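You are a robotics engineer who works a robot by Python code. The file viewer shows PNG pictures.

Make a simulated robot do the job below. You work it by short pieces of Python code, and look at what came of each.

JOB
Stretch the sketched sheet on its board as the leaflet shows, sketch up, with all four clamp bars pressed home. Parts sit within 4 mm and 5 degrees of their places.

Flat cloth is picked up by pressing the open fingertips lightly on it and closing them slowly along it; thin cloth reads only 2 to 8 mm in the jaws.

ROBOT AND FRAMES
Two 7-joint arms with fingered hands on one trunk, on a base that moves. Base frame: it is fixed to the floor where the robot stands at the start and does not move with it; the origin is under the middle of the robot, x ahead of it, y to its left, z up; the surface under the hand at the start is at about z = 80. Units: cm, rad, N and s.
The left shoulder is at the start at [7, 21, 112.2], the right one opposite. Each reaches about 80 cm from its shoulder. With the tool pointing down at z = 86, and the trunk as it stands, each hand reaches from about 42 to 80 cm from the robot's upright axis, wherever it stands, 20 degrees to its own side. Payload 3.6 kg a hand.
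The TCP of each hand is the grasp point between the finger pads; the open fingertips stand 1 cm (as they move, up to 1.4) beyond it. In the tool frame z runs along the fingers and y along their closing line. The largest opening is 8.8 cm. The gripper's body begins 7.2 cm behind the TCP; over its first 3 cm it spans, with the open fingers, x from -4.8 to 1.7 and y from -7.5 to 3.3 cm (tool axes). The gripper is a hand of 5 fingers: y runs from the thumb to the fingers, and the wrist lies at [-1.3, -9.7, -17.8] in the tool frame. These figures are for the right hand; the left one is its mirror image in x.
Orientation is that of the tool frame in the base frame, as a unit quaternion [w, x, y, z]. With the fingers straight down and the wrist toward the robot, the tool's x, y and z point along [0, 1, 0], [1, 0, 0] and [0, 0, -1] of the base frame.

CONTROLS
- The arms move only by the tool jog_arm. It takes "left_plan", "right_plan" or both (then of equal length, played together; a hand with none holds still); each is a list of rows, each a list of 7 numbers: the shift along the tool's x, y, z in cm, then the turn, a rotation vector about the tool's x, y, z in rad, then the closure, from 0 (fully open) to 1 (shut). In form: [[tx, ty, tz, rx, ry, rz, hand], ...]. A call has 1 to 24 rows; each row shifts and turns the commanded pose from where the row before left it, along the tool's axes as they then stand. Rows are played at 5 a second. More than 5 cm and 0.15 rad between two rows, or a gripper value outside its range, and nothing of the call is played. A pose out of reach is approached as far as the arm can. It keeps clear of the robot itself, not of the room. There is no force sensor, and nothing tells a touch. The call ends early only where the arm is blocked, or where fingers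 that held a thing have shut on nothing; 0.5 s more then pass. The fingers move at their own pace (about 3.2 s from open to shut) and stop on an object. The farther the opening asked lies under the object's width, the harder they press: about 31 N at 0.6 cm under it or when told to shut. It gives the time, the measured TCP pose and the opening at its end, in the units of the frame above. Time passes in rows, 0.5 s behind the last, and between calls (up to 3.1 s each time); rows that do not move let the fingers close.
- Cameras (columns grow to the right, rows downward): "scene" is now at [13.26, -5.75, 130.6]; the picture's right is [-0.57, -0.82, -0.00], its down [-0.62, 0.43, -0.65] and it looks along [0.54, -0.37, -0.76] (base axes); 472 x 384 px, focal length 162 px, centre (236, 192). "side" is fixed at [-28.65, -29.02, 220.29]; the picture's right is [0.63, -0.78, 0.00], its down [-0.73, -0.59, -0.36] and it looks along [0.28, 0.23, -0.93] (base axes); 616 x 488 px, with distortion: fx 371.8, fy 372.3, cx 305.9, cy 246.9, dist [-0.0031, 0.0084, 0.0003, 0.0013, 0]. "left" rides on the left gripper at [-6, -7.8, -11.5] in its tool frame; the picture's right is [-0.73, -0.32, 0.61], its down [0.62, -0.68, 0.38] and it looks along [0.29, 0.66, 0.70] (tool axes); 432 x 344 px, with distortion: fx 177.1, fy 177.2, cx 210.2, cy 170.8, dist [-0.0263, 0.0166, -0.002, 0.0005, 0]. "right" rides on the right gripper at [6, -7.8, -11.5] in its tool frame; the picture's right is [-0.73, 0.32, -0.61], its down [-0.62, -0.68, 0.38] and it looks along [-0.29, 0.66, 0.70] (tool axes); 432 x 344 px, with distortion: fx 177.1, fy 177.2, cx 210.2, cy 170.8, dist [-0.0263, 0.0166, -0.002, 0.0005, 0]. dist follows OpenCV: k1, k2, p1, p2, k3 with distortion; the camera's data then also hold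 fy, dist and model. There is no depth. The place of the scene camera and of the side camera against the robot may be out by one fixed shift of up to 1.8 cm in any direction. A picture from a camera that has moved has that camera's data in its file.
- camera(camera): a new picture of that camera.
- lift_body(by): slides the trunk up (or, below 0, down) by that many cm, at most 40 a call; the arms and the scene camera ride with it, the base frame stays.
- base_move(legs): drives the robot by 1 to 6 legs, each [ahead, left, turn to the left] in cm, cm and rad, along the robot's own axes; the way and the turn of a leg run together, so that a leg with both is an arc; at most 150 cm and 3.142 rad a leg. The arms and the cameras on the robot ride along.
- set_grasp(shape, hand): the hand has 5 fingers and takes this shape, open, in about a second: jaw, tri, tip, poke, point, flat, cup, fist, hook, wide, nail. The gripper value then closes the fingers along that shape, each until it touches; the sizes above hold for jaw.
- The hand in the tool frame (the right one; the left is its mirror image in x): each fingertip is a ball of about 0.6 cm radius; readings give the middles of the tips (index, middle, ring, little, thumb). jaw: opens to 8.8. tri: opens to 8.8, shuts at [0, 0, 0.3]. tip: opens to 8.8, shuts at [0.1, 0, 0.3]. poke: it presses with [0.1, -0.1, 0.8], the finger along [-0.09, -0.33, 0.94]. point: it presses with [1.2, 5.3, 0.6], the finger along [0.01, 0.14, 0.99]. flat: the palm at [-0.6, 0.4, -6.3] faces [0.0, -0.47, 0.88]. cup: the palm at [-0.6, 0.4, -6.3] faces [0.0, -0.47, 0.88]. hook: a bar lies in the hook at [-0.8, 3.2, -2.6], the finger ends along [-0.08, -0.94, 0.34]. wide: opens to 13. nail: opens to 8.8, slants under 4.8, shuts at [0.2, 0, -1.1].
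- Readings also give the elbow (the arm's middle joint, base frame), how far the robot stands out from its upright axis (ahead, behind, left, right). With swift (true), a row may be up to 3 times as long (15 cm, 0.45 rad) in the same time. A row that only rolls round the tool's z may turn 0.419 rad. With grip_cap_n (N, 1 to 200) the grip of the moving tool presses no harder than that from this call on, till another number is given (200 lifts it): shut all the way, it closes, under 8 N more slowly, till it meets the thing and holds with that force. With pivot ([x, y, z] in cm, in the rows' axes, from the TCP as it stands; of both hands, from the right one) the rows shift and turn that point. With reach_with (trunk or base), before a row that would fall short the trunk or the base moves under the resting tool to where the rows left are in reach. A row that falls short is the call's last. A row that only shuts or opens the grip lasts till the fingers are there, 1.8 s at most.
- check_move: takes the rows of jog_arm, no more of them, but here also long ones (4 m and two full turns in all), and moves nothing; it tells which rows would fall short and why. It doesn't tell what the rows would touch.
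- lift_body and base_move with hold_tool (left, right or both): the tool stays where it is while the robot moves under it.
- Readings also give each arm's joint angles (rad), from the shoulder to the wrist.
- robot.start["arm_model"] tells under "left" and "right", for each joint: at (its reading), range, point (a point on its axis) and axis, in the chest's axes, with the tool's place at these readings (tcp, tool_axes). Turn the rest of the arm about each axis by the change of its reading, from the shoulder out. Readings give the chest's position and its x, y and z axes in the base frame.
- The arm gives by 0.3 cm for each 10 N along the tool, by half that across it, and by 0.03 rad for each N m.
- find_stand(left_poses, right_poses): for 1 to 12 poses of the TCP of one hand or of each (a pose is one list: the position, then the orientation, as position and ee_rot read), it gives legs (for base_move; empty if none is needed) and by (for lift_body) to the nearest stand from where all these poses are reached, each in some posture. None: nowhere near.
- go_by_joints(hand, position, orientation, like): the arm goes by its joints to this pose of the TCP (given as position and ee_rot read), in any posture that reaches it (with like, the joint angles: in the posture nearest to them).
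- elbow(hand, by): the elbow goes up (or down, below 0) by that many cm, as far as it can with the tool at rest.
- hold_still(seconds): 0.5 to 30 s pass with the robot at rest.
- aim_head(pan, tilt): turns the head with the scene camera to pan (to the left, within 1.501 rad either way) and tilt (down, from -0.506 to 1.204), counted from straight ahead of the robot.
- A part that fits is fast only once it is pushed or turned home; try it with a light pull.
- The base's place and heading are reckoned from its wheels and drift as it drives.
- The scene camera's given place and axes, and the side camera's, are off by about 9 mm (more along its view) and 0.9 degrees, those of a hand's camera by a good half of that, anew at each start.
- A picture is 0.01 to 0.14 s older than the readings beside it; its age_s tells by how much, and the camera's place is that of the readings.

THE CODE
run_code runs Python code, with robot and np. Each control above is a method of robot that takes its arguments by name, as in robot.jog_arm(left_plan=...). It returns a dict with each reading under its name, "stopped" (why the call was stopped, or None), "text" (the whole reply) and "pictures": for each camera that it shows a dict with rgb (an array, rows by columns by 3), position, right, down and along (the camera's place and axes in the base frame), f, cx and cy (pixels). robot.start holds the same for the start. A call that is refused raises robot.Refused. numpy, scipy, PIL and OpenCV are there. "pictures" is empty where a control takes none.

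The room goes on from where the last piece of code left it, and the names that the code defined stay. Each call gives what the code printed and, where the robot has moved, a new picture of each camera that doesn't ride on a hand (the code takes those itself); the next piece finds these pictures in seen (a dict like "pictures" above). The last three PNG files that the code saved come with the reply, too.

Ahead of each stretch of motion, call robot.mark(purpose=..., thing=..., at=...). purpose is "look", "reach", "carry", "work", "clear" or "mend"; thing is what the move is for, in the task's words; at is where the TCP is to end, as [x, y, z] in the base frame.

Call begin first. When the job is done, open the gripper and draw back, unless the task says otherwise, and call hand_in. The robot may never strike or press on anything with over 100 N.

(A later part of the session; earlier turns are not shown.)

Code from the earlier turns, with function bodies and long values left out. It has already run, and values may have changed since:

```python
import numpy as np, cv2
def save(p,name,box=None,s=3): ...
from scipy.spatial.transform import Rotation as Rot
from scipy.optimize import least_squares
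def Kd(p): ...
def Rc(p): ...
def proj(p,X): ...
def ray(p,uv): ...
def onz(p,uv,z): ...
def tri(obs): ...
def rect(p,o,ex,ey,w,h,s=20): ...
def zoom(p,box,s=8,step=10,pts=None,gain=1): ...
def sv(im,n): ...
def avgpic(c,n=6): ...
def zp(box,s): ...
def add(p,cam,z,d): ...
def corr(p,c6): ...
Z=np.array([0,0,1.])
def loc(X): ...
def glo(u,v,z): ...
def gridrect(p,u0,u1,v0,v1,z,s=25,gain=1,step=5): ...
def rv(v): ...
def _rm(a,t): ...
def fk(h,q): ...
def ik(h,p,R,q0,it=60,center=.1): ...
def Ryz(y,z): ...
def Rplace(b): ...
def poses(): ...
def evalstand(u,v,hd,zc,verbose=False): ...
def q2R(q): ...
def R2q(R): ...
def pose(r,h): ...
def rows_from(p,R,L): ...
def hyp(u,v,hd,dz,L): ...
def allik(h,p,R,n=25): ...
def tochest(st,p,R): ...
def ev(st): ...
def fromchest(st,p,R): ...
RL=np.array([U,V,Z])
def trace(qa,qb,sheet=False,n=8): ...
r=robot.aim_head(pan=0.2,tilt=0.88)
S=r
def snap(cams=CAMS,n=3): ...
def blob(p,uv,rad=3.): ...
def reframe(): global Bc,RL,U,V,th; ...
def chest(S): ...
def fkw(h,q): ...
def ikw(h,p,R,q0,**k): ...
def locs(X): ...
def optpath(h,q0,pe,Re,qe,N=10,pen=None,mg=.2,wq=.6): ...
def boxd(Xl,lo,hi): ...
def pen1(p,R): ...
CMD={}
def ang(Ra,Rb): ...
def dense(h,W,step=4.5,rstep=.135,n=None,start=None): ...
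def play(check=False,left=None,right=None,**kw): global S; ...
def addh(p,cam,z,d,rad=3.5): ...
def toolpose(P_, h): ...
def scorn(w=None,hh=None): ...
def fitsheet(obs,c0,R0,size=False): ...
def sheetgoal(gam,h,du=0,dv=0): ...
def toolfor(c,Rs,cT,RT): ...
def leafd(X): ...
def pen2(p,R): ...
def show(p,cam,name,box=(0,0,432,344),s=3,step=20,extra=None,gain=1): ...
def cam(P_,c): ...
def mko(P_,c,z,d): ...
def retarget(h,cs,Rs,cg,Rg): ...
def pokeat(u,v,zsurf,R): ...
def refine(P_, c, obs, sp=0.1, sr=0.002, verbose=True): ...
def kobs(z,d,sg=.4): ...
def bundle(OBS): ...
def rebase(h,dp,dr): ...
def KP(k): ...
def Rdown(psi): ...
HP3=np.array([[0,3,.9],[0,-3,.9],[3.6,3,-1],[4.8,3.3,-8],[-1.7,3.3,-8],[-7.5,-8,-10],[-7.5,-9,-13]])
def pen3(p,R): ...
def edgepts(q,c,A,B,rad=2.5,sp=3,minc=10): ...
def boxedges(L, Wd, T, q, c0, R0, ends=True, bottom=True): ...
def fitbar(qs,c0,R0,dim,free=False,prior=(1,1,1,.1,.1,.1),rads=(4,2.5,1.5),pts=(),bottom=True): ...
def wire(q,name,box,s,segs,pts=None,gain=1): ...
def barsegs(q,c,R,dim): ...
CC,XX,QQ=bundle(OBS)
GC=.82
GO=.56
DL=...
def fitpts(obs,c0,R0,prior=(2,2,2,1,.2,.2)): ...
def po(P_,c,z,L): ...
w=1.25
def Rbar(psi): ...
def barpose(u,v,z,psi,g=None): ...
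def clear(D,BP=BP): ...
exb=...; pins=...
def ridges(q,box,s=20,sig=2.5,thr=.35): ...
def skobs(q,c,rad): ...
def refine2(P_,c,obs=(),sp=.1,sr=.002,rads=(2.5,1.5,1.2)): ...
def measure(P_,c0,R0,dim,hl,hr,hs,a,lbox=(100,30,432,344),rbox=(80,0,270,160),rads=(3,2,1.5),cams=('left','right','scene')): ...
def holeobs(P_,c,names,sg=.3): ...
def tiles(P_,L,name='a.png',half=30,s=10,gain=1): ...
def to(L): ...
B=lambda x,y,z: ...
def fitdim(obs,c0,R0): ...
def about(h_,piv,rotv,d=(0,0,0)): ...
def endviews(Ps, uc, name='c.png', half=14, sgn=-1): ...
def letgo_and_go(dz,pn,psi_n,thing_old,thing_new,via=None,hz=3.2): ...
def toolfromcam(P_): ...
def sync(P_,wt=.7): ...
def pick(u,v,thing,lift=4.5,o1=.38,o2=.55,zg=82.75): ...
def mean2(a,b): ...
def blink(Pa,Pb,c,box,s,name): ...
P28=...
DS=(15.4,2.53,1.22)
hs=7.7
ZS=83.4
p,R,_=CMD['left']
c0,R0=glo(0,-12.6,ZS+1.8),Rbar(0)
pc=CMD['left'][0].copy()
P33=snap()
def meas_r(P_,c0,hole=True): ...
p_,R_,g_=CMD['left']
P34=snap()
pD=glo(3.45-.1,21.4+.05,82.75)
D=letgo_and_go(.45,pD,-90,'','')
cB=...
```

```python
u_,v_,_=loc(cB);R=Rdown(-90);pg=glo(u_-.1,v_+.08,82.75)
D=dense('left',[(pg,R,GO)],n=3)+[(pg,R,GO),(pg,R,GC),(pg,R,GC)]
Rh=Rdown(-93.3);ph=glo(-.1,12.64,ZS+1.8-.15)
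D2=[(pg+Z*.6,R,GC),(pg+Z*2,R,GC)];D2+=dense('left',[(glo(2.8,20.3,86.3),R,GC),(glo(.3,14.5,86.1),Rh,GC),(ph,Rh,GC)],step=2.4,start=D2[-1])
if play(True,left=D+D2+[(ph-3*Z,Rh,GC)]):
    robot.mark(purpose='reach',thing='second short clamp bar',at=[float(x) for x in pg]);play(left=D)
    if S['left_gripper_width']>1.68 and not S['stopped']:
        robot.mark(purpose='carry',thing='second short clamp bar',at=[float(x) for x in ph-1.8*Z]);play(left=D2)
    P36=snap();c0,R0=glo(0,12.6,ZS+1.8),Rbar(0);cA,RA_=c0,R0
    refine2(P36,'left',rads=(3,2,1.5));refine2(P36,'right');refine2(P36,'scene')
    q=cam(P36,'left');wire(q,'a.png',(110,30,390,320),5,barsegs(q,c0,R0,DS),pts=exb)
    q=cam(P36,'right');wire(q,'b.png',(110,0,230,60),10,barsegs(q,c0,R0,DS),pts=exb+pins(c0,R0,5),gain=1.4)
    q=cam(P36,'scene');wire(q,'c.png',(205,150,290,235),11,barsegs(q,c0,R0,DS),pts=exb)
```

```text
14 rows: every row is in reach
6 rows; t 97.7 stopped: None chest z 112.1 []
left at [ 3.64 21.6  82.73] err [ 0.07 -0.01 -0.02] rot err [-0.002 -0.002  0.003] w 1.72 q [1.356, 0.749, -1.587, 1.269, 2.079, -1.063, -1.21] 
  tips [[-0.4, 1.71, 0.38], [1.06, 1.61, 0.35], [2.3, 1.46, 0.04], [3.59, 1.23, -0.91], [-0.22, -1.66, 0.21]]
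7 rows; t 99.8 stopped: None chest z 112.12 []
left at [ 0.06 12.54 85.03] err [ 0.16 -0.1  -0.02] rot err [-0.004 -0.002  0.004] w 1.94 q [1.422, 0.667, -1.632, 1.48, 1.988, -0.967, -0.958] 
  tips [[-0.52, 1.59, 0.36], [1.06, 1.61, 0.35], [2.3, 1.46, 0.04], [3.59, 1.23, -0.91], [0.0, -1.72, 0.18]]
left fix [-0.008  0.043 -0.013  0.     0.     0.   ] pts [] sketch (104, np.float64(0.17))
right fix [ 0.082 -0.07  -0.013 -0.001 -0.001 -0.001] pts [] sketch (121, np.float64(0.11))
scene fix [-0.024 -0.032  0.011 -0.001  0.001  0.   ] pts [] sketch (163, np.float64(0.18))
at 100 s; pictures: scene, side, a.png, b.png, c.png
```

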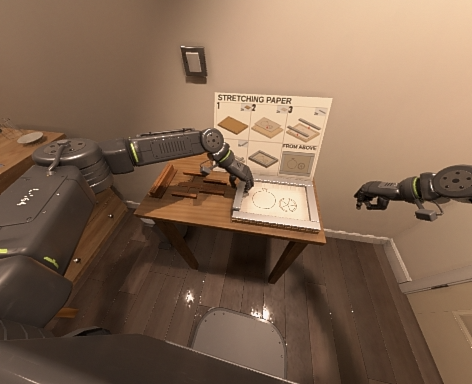

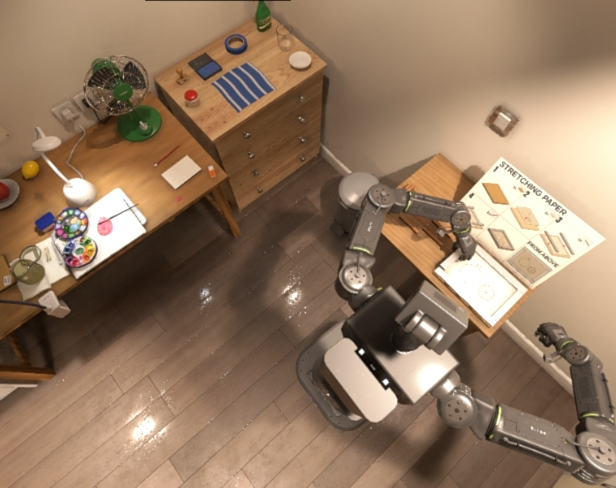

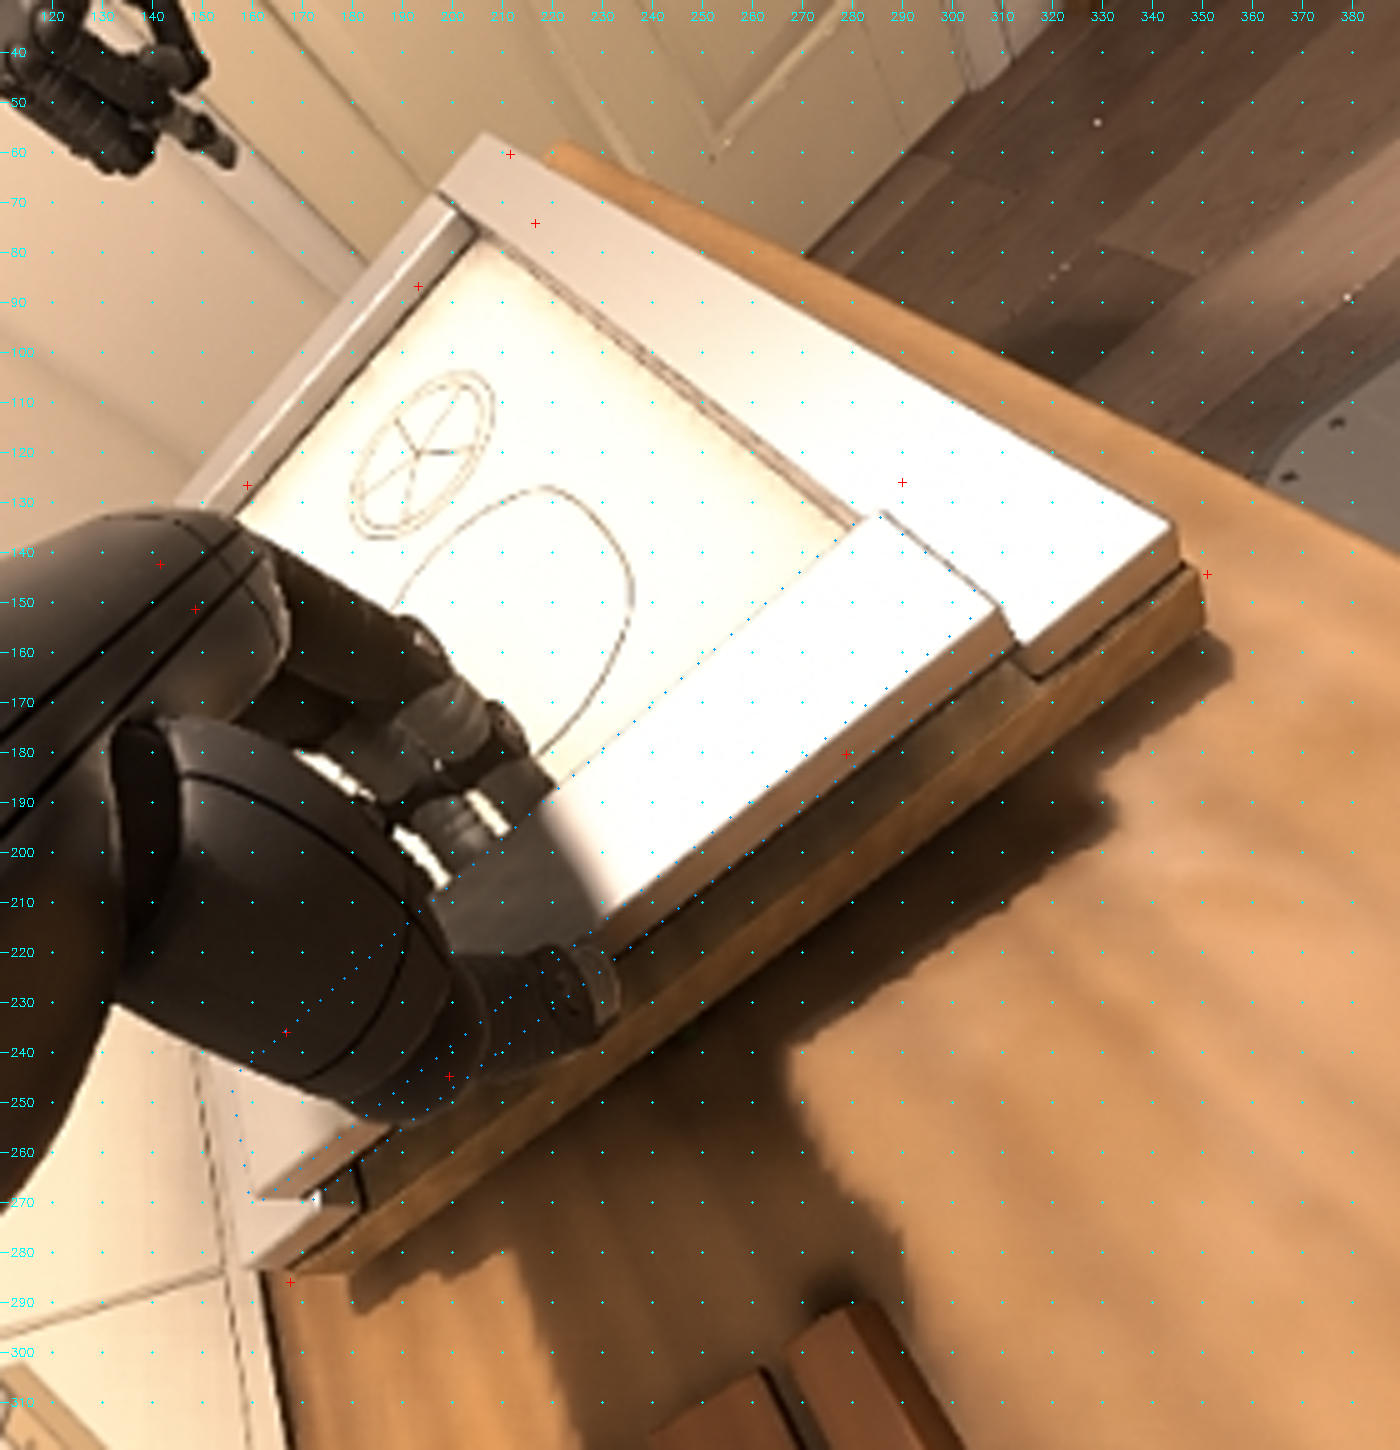

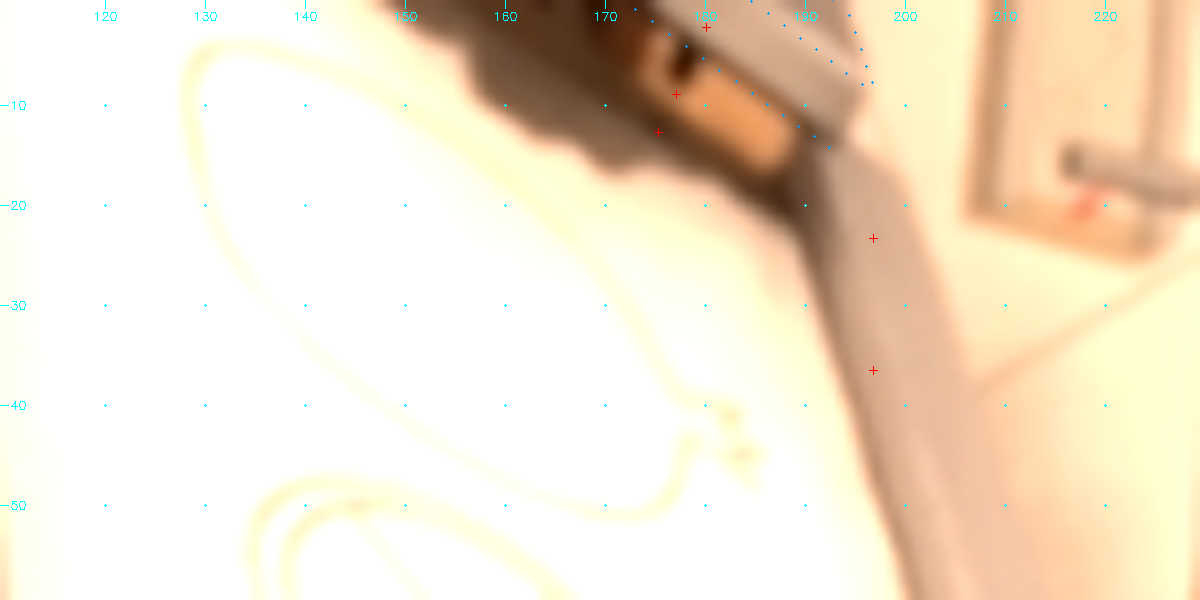

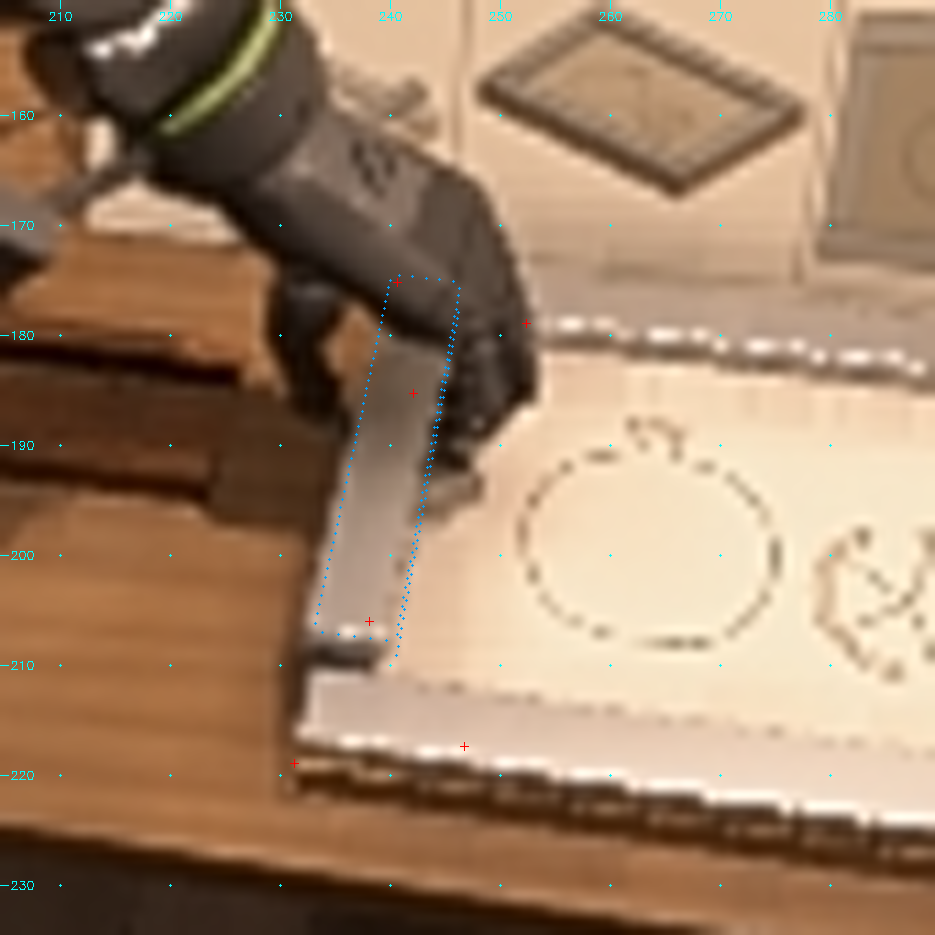

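```python
print(DS,hs,w,ZS,GC,GO)
print(loc(CMD['left'][0]))
```

```text
(15.4, 2.53, 1.22) 7.7 1.25 83.4 0.82 0.56
[-0.1  12.64 85.05]
at 100 s; pictures: none, as the robot has not moved
```

```python
ob=po(P36,'left',zp((110,30),5),[((-hs,-w,0),(882,508)),((-hs,w,0),(1003,604)),((-hs,w,-1.2),(1021,648)),((hs,w,0),(252,1198)),((hs,w,-1.2),(303,1200))])
ob+=po(P36,'right',zp((110,0),10),[((hs,-w,0),(866,95)),((hs,-w,-1.2),(840,148))])
ob+=po(P36,'scene',zp((205,150),11),[((-hs,w,0),(307,632)),((-hs,-w,0),(388,638))])
cm,Rm=fitpts(ob,c0,R0,prior=(1,1,1,.1,.1,.1))
cm2,Rm2=fitbar([(c,cam(P36,c)) for c in('left','right','scene')],cm,Rm,DS,rads=(2.5,1.5,1.2),pts=ob)
print([loc(x) for x in exb])
q=cam(P36,'left');wire(q,'a.png',(110,30,370,300),5,barsegs(q,cm2,Rm2,DS),pts=list(exb)+pins(cm2,Rm2,5))
q=cam(P36,'right');wire(q,'b.png',(110,0,240,100),10,barsegs(q,cm2,Rm2,DS),pts=list(exb)+pins(cm2,Rm2,5))
q=cam(P36,'scene');wire(q,'c.png',(205,150,305,230),11,barsegs(q,cm2,Rm2,DS),pts=list(exb))
```

```text
res [-0.1 -0.   0.   0.2  0.4 -0.5 -0.2  0.3  0.  -0.1  0.7 -0.3 -0.1  0.9  0.1 -0.1  0.2  0.6]
top centre [-0.092 12.619 85.226] axis [ 1.    -0.019  0.001] up [-0.001 -0.005  1.   ]
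edges [('l', 0, 15, 0.07), ('l', 1, 6, -0.14), ('l', 2, 20, -0.03), ('l', 3, 3, 0.72), ('l', 4, 20, -0.46), ('r', 0, 2, -0.32), ('r', 2, 4, -0.19), ('r', 4, 2, -0.29), ('s', 0, 9, 0.08), ('s', 1, 3, 0.1), ('s', 2, 8, 0.25), ('s', 3, 9, 0.59), ('s', 4, 3, 0.35)]
top centre [-0.093 12.585 85.215] axis [ 1.    -0.018  0.002] up [-0.002 -0.005  1.   ] dim [15.4   2.53  1.22] sd [0.01  0.012 0.019 0.006 0.003 0.002]
[array([-10.48 ,  14.   ,  82.104]), array([-10.48 , -14.   ,  82.104]), array([10.48 , 14.   , 82.104]), array([ 9.08 ,  9.   , 82.104]), array([ 9.08 , -9.   , 82.104]), array([ 4.99 , 12.59 , 82.104]), array([-4.99 , 12.59 , 82.104]), array([-9.08 ,  9.   , 82.104]), array([-9.08 , -9.   , 82.104]), array([ -4.99 , -12.59 ,  82.104]), array([ 10.48 , -14.   ,  82.104]), array([  4.99 , -12.59 ,  82.104])]
at 100 s; pictures: a.png, b.png, c.png
```

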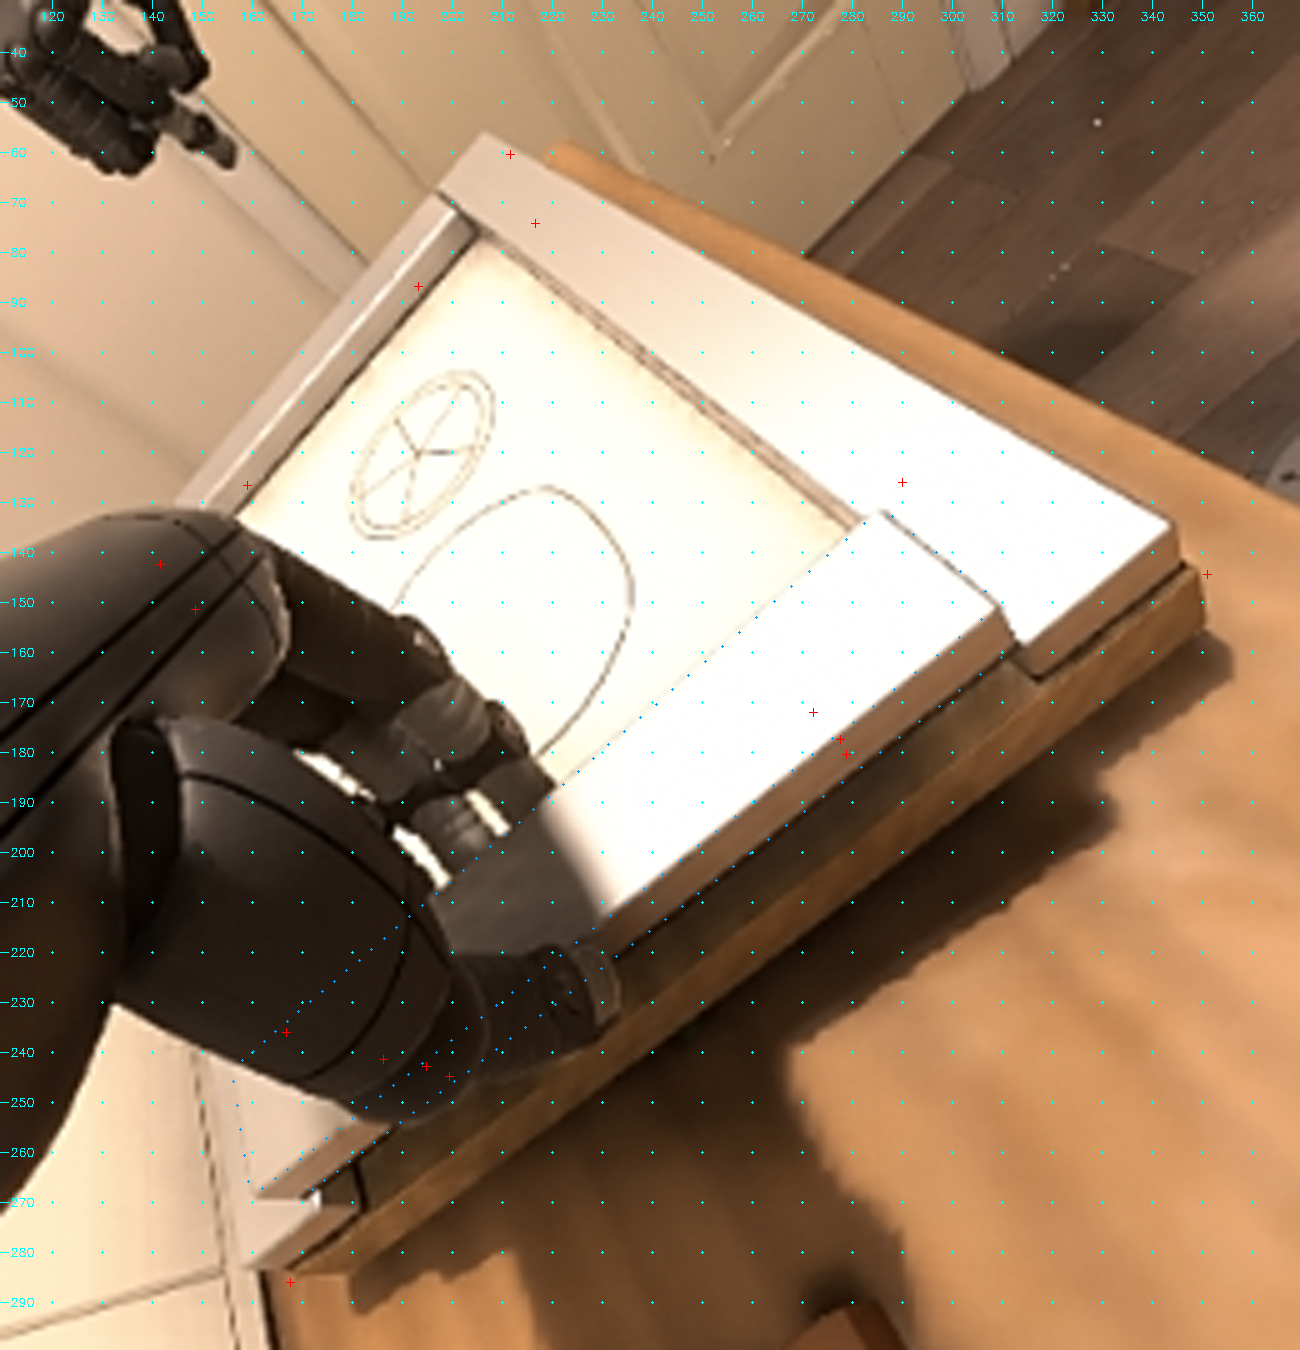

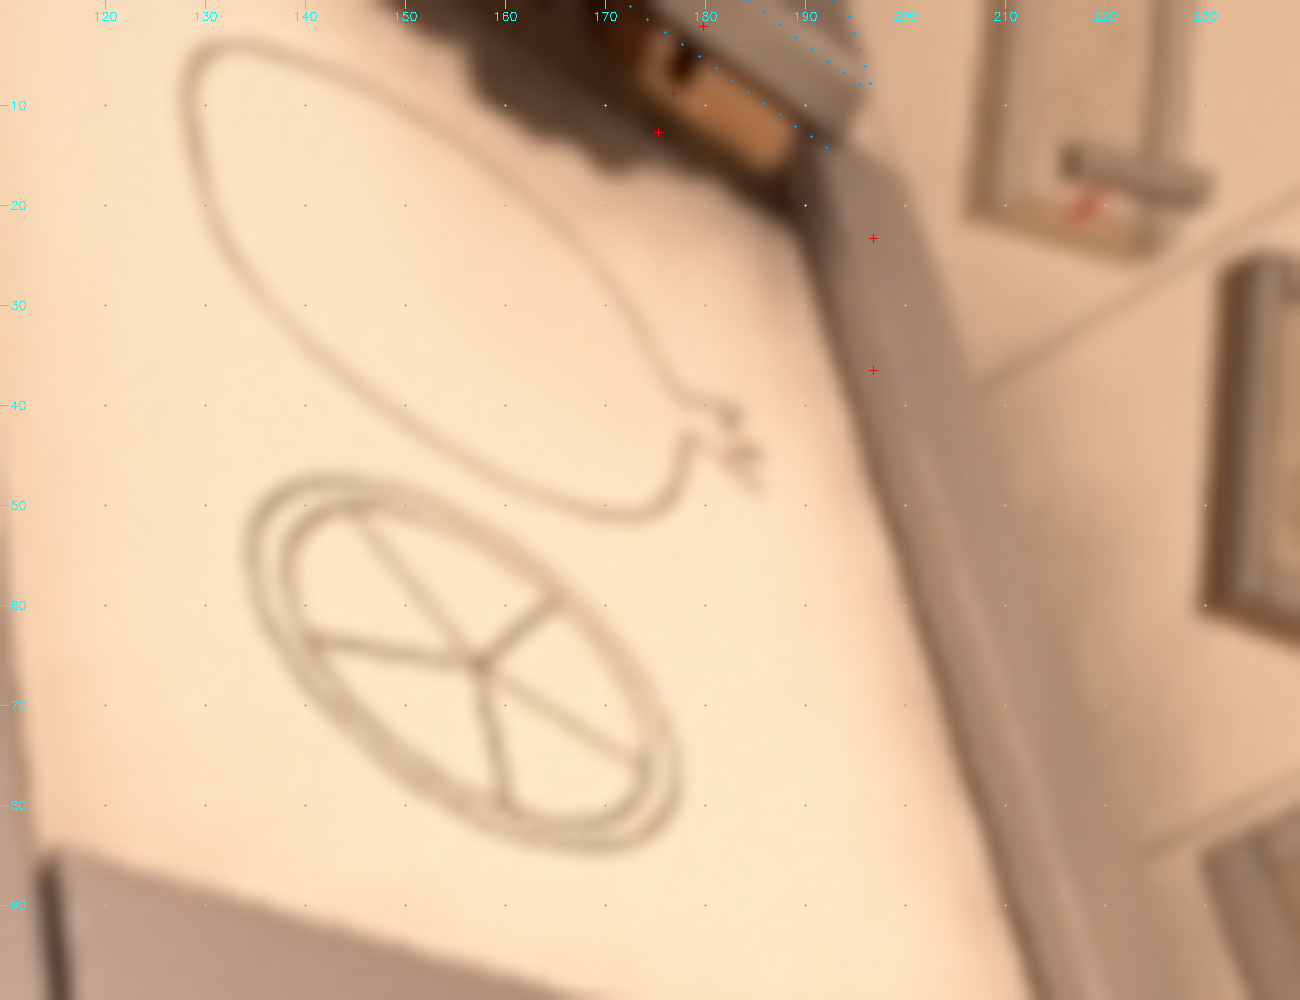

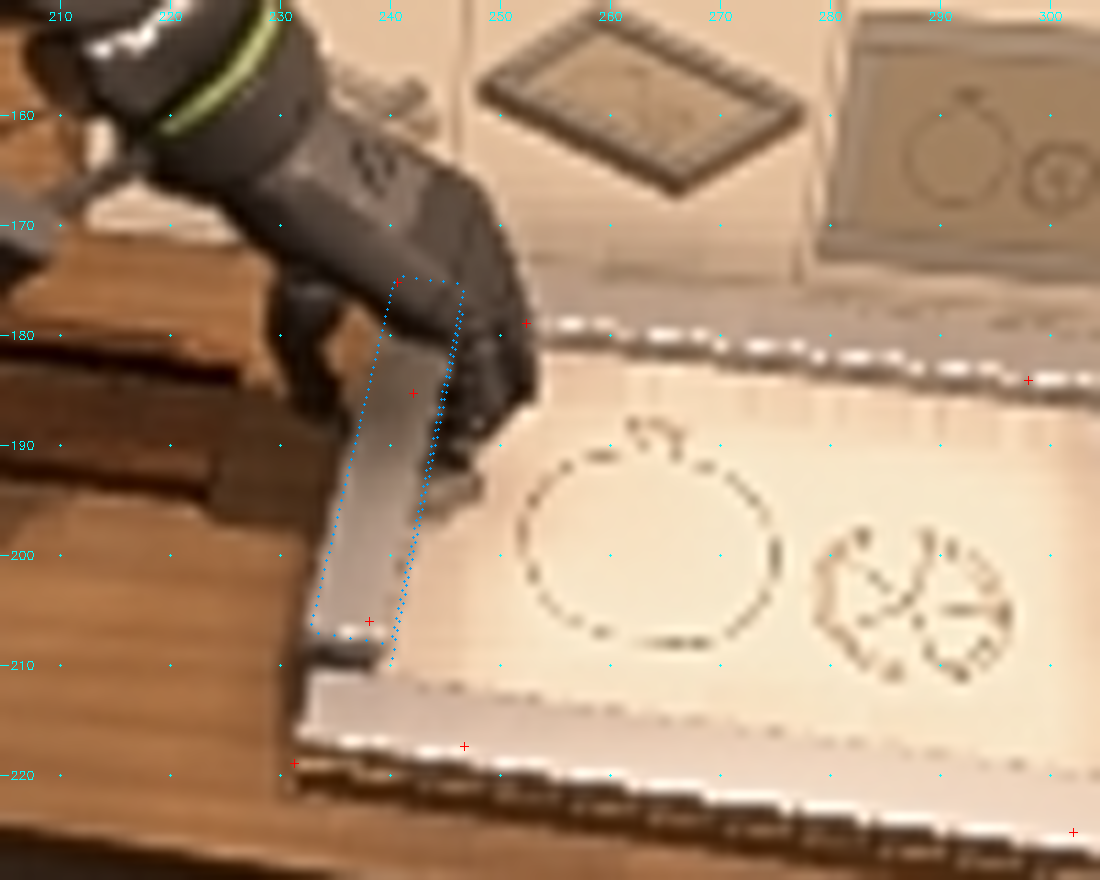

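```python
q=cam(P36,'left');z_=zp((110,30),5)
def bpz(q,uv,z):
    s=least_squares(lambda x:proj(q,glo(x[0],x[1],z))-np.array(uv),[0,10.]);return s.x.round(2)
for n,uv,z in [('near outer top',(1173,524),83.42),('near inner top',(1021,648),83.42),('near inner bottom',(1037,679),82.2),('near outer bottom',(1181,562),82.2),('board corner',(1199,568),82.1),('far inner top',(320,1207),83.42),('far outer top',(245,1268),83.42),('far inner bottom',(360,1208),82.2),('far outer bottom',(285,1270),82.2)]:
    print(n,bpz(q,z_(*uv),z))
print(loc(q['position']))
tiles(P36,[('left',glo(-8.5,13.9,83),30),('left',glo(8.5,13.9,83),20)],'a.png')
```

```text
near outer top [-10.33  13.71]
near inner top [-7.84 13.73]
near inner bottom [-7.87 13.69]
near outer bottom [-10.4   13.65]
board corner [-10.5   13.85]
far inner top [ 7.88 13.74]
far outer top [10.21 13.77]
far inner bottom [ 8.04 13.69]
far outer bottom [10.46 13.76]
[-5.319 20.245 96.502]
at 100 s; pictures: a.png
```

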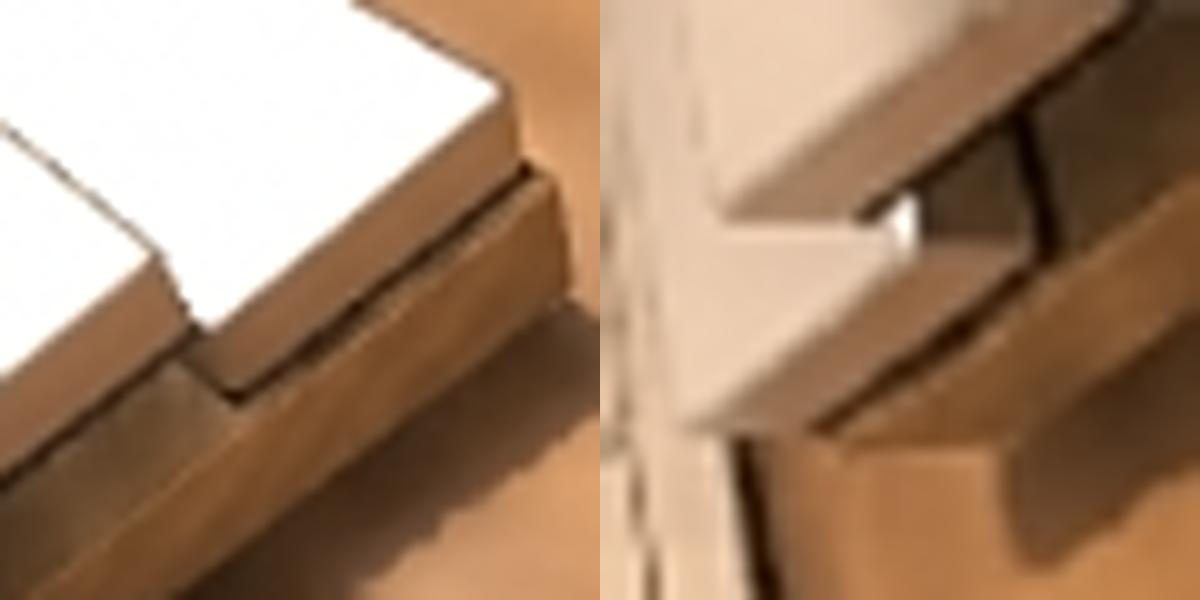

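```python
L=to([((0,0,0),(551,176)),((0,0,0),(838,447)),((0,0,0),(506,90)),((0,0,0),(207,333)),((0,0,0),(690,424)),((0,0,0),(905,250))])
for (qq,_,uv),z in zip(L,(82.104,82.104,83.42,83.42,83.42,83.42)): print(uv,bpz(q,uv,z))
try: print(DL)
except Exception as e: print(e)
obsL=[(glo(-10.48,14,82.104),L[0][2],.25),(glo(10.48,14,82.104),L[1][2],.25)]
q=refine2(P36,'left',obsL,sp=.2,sr=.005,rads=(5,3,2,1.5))
for (qq,_,uv),z in zip(L,(82.104,82.104,83.42,83.42,83.42,83.42)): print(uv,bpz(q,uv,z))
ob=po(P36,'left',zp((110,30),5),[((-hs,-w,0),(882,508)),((-hs,w,0),(1003,604)),((-hs,w,-1.2),(1021,648)),((hs,w,0),(252,1198)),((hs,w,-1.2),(303,1200))])
cmL,RmL=fitbar([('left',q)],cm,Rm,DS,rads=(2.5,1.5,1.2),pts=ob)
ob+=po(P36,'right',zp((110,0),10),[((hs,-w,0),(866,95)),((hs,-w,-1.2),(840,148))])
ob+=po(P36,'scene',zp((205,150),11),[((-hs,w,0),(307,632)),((-hs,-w,0),(388,638))])
cm3,Rm3=fitbar([(c,cam(P36,c)) for c in('left','right','scene')],cm,Rm,DS,rads=(2.5,1.5,1.2),pts=ob)
```

```text
[348.6 143.1] [-10.47  13.82]
[168.367 284.3  ] [10.32 13.9 ]
[344.1 134.5] [-10.32  13.72]
[314.2 158.8] [-7.88 13.74]
[158.5   282.767] [10.2  13.74]
[172.833 271.167] [ 7.97 13.72]
(27.8, 2.53, 1.22)
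left fix [-0.012  0.16  -0.221 -0.002  0.    -0.003] pts [ 0.4  0.2  0.  -0.2] sketch (105, np.float64(0.19))
[348.6 143.1] [-10.48  13.99]
[168.367 284.3  ] [10.48 14.  ]
[344.1 134.5] [-10.34  13.89]
[314.2 158.8] [-7.88 13.9 ]
[158.5   282.767] [10.37 13.84]
[172.833 271.167] [ 8.12 13.82]
edges [('l', 0, 15, 0.03), ('l', 1, 6, -0.16), ('l', 2, 20, -0.06), ('l', 3, 3, 0.75), ('l', 4, 20, -0.16)]
top centre [-0.114 12.725 85.253] axis [ 1.    -0.012  0.019] up [-0.019  0.009  1.   ] dim [15.4   2.53  1.22] sd [0.017 0.016 0.027 0.007 0.006 0.003]
edges [('l', 0, 15, -0.04), ('l', 1, 3, 0.04), ('l', 2, 20, 0.02), ('l', 3, 3, 0.27), ('l', 4, 20, -0.37), ('r', 0, 2, 0.08), ('r', 2, 4, 0.85), ('r', 4, 1, -0.1), ('s', 0, 9, -0.21), ('s', 1, 3, 0.25), ('s', 2, 9, -0.06), ('s', 3, 9, 0.12), ('s', 4, 3, 0.34)]
top centre [-0.081 12.739 85.269] axis [ 1.    -0.02   0.005] up [-0.005 -0.008  1.   ] dim [15.4   2.53  1.22] sd [0.011 0.012 0.019 0.006 0.003 0.002]
at 100 s; pictures: none, as the robot has not moved
```

```python
cs=glo(-.09,12.71,85.24)
pe,Re=retarget('left',cs,Rm2,glo(.03,12.6,ZS+1.35),R0)
robot.mark(purpose='carry',thing='second short clamp bar',at=[float(x) for x in pe])
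play(left=dense('left',[(pe,Re,GC)],n=2))
P37=snap()
refine2(P37,'left',rads=(5,3,2,1.5));refine2(P37,'right',rads=(5,3,2,1.5));refine2(P37,'scene')
tiles(P37,[('left',glo(-8.5,13.2,83.4),40),('left',glo(8.5,13.9,83),20),('right',glo(6,12.6,83),20),('scene',glo(-6,12.6,83.5),15)],'a.png')
```

```text
2 rows; t 100.8 stopped: None chest z 112.12 []
left at [ 0.28 12.32 84.61] err [ 0.26 -0.21  0.05] rot err [ 0.004 -0.004 -0.003] w 1.93 q [1.412, 0.66, -1.634, 1.47, 1.979, -0.955, -0.951] 
  tips [[-0.52, 1.59, 0.36], [0.92, 1.66, 0.29], [2.3, 1.46, 0.04], [3.59, 1.23, -0.91], [0.0, -1.72, 0.18]]
left fix [-0.043  0.053 -0.01   0.     0.001  0.   ] pts [] sketch (105, np.float64(0.17))
right fix [ 0.086 -0.069 -0.014 -0.001 -0.001 -0.001] pts [] sketch (142, np.float64(0.14))
scene fix [-0.023 -0.031  0.01  -0.001  0.001  0.   ] pts [] sketch (163, np.float64(0.18))
at 101 s; pictures: scene, side, a.png
```

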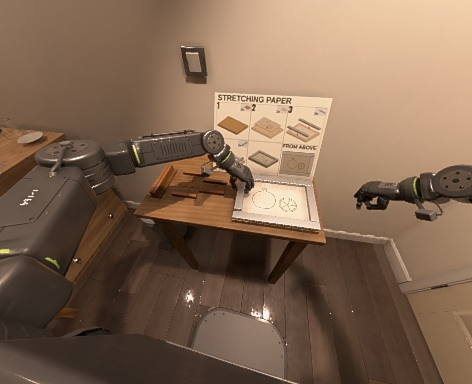

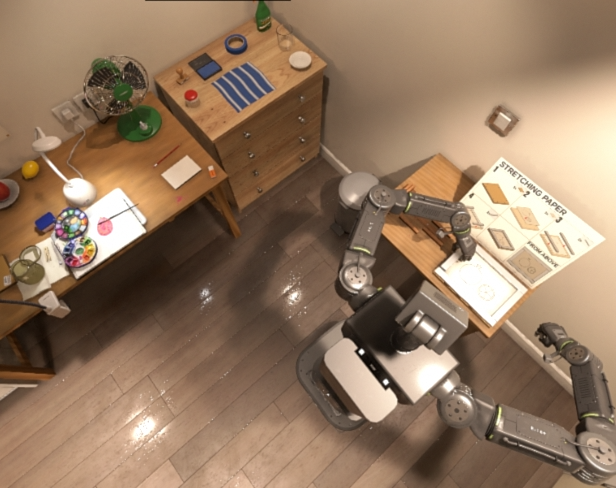

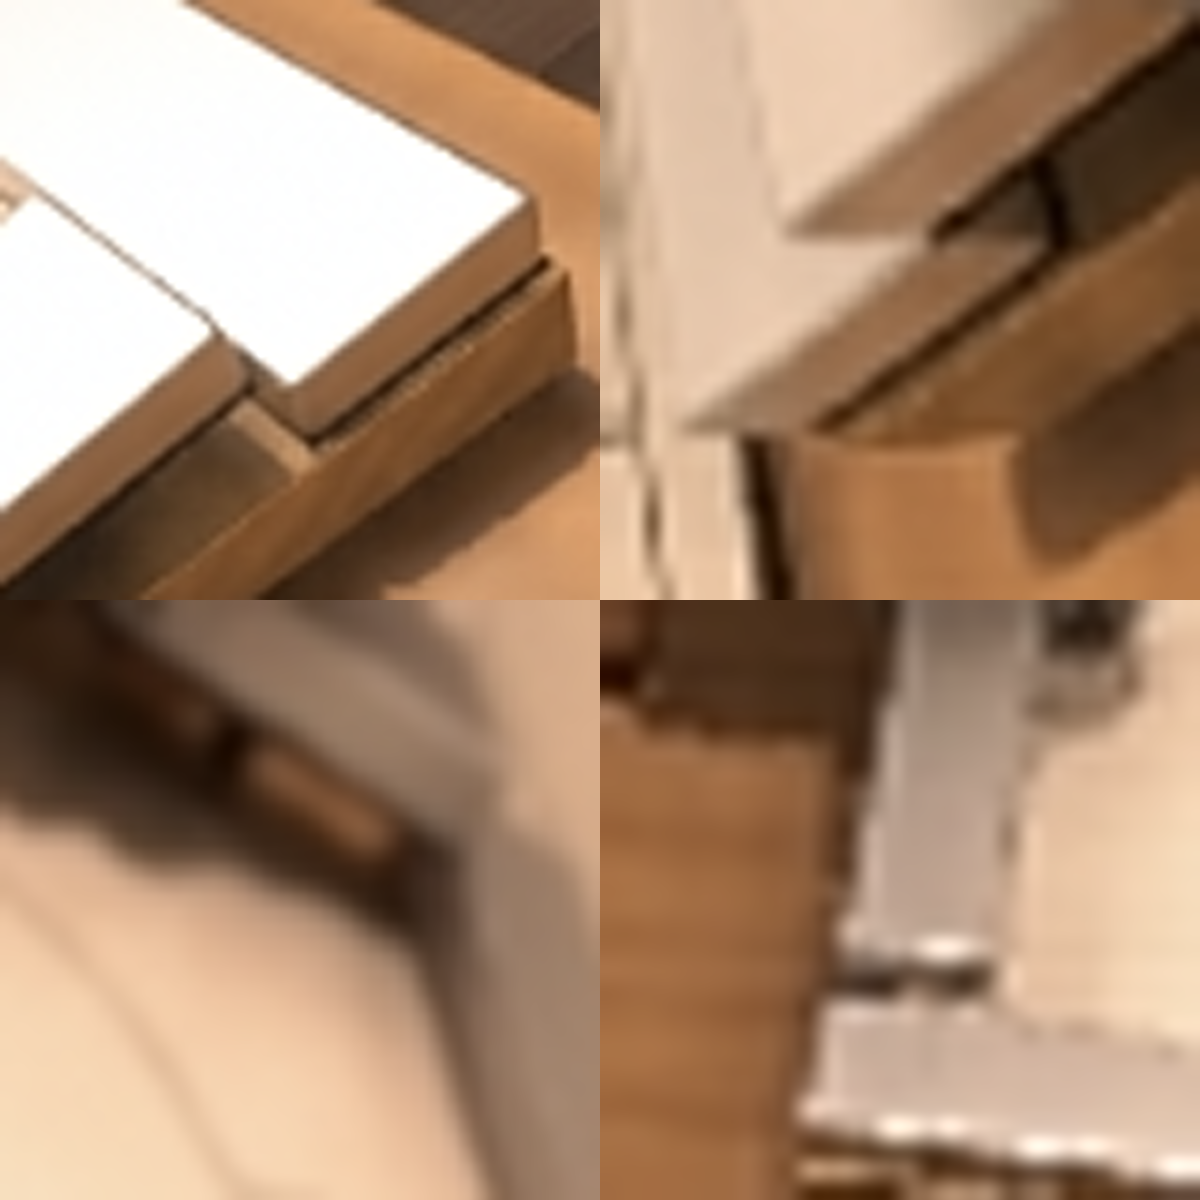

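```python
L=to([((0,0,0),(566,270)),((0,0,0),(835,445)),((0,0,0),(530,196)),((0,0,0),(288,386)),((0,0,0),(684,428)),((0,0,0),(912,247))])
q=cam(P37,'left')
for (qq,_,uv),z in zip(L,(82.104,82.104,83.42,83.42,83.42,83.42)): print(uv,bpz(q,uv,z))
B=to([((-hs,w,0),(215,331)),((-hs,w,-1.2),(250,378)),((-hs,-w,0),(37,195)),((hs,w,0),(785,235)),((hs,w,-1.2),(928,238))])
B2=to([((hs,-w,0),(497,772)),((hs,-w,-1.2),(445,848)),((-hs,w,0),(835,945)),((-hs,-w,0),(995,958))])
obsL=[(glo(-10.48,14,82.104),L[0][2],.25),(glo(10.48,14,82.104),L[1][2],.25)]
q=refine2(P37,'left',obsL,sp=.2,sr=.005,rads=(5,3,2,1.5))
for (qq,_,uv),z in zip(L,(82.104,82.104,83.42,83.42,83.42,83.42)): print(uv,bpz(q,uv,z))
ob=[(q,X,uv) for _,X,uv in B]
c1=glo(.2,12.5,ZS+1.35)
cm,Rm=fitpts(ob+B2,c1,R0,prior=(1,1,1,.1,.1,.1))
cmL,RmL=fitbar([('left',q)],cm,Rm,DS,rads=(2.5,1.5,1.2),pts=ob)
cm3,Rm3=fitbar([(c,cam(P37,c)) for c in('left','right','scene')],cm,Rm,DS,rads=(2.5,1.5,1.2),pts=ob+B2)
r=robot.camera(camera='left');p,R=pose(r,'left');print(loc(p),RL@(p-CMD['left'][0]),r['time_s'])
print(RL@(np.array(P37['left']['position'])-np.array(P36['left']['position'])))
wire(q,'a.png',(110,30,370,300),5,barsegs(q,cm3,Rm3,DS),pts=list(exb)+pins(cm3,Rm3,5))
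```

```text
[353.967 140.5  ] [-10.47  13.84]
[164.167 284.167] [10.42 13.86]
[349.167 130.633] [-10.34  13.7 ]
[316.9   155.967] [-7.89 13.7 ]
[154.1   283.033] [10.28 13.75]
[169.3   270.967] [ 7.97 13.71]
left fix [-0.021  0.195 -0.178 -0.003  0.001  0.001] pts [0.1 0.3 0.3 0.2] sketch (108, np.float64(0.21))
[353.967 140.5  ] [-10.48  14.  ]
[164.167 284.167] [10.49 13.99]
[349.167 130.633] [-10.35  13.85]
[316.9   155.967] [-7.89 13.85]
[154.1   283.033] [10.36 13.88]
[169.3   270.967] [ 8.04 13.85]
res [ 0.7 -1.  -0.1  1.   0.2 -0.6 -0.4  0.3  0.5  0.3  1.2  0.1  1.3  1.4  0.6  0.3  0.1  0.5]
top centre [ 0.03  12.519 84.651] axis [1.    0.027 0.011] up [-0.011 -0.007  1.   ]
edges [('l', 0, 15, 0.03), ('l', 1, 7, 0.12), ('l', 2, 20, 0.02), ('l', 3, 4, 0.21), ('l', 4, 20, -0.03)]
top centre [ 0.025 12.479 84.608] axis [0.999 0.027 0.017] up [-0.017  0.006  1.   ] dim [15.4   2.53  1.22] sd [0.017 0.016 0.025 0.007 0.006 0.003]
edges [('l', 0, 15, 0.14), ('l', 1, 5, -0.01), ('l', 2, 20, -0.02), ('l', 3, 4, 0.56), ('l', 4, 20, -0.1), ('r', 0, 4, 0.73), ('r', 2, 10, 0.71), ('r', 4, 3, 0.02), ('s', 0, 9, -0.3), ('s', 1, 3, -0.05), ('s', 2, 8, 0.29), ('s', 3, 2, 0.36)]
top centre [ 0.02  12.512 84.659] axis [1.    0.027 0.015] up [-0.016  0.008  1.   ] dim [15.4   2.53  1.22] sd [0.011 0.012 0.018 0.006 0.003 0.002]
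Traceback (most recent call last):
  File "code80", line 14, in <module>
    r=robot.camera(camera='left');p,R=pose(r,'left');print(loc(p),RL@(p-CMD['left'][0]),r['time_s'])
                                      ~~~~^^^^^^^^^^
  File "code8", line 4, in pose
    def pose(r,h): return np.array(r[h+'_position'],float),q2R(r[h+'_ee_rot'])
                                   ~^^^^^^^^^^^^^^^
KeyError: 'left_position'
at 101 s; pictures: none, as the robot has not moved
```

```python
def camR(p): return np.array([p['right'],p['down'],p['along']],float).T
print('cam shift',RL@(np.array(P37['left']['position'])-np.array(P36['left']['position'])))
print('cam rot',RL@Rot.from_matrix(camR(P37['left'])@camR(P36['left']).T).as_rotvec())
print('cam shift fit',RL@(np.array(cam(P37,'left')['position'])-np.array(cam(P36,'left')['position'])))
print('cam rot fit',RL@Rot.from_matrix(camR(cam(P37,'left'))@camR(cam(P36,'left')).T).as_rotvec())
print(S['text'][:1500])
wire(q,'a.png',(110,30,370,300),5,barsegs(q,cm3,Rm3,DS),pts=list(exb)+pins(cm3,Rm3,5))
blink(P36,P37,'left',(110,30,370,300),5,'b.png')
```

```text
cam shift [ 0.055 -0.234 -0.55 ]
cam rot [0.001 0.003 0.013]
cam shift fit [ 0.097 -0.239 -0.588]
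cam rot fit [-0.001  0.005  0.015]
time_s: 100.8
left_position: [45.42, -43.94, 84.61]
left_ee_rot: [0.001, 0.993, -0.115, 0.001]
left_gripper_width: 1.93
left_shape: jaw
left_fingertips: [[-0.52, 1.59, 0.36], [0.92, 1.66, 0.29], [2.3, 1.46, 0.04], [3.59, 1.23, -0.91], [0.0, -1.72, 0.18]]
left_joint angles: [1.412, 0.66, -1.634, 1.47, 1.979, -0.955, -0.951]
left_elbow: [31.79, -10.66, 107.74]
right_position: [35.25, -80.07, 87.24]
right_ee_rot: [-0.001, 0.444, 0.896, 0.001]
right_gripper_width: 0.0
right_shape: poke
right_fingertips: [[0.16, 0.05, 0.3], [-0.81, -0.33, -3.93], [-2.09, -0.58, -4.57], [-3.11, -0.73, -5.15], [0.51, -0.3, -3.36]]
right_joint angles: [-1.091, 2.051, 0.712, 1.723, 2.183, -0.559, -0.7]
right_elbow: [1.84, -90.94, 117.53]
left joints allow a turn about the tool's z of: [0.698, -3.142]
trunk travel left (down, up): [-65.7, 28.3]
robot x, y, heading: [-8.64, -39.79, -0.235]
stands out: [59.9, 26.7, 44.2, 54.9]
chest position: [-8.32, -40.12, 112.12]
chest axes: [[0.9723, -0.2338, -0.0031], [0.2338, 0.9723, 0.0006], [0.0029, -0.0013, 1.0]]
head pan, tilt: [0.201, 0.878]
at 101 s; pictures: a.png, b.png
```

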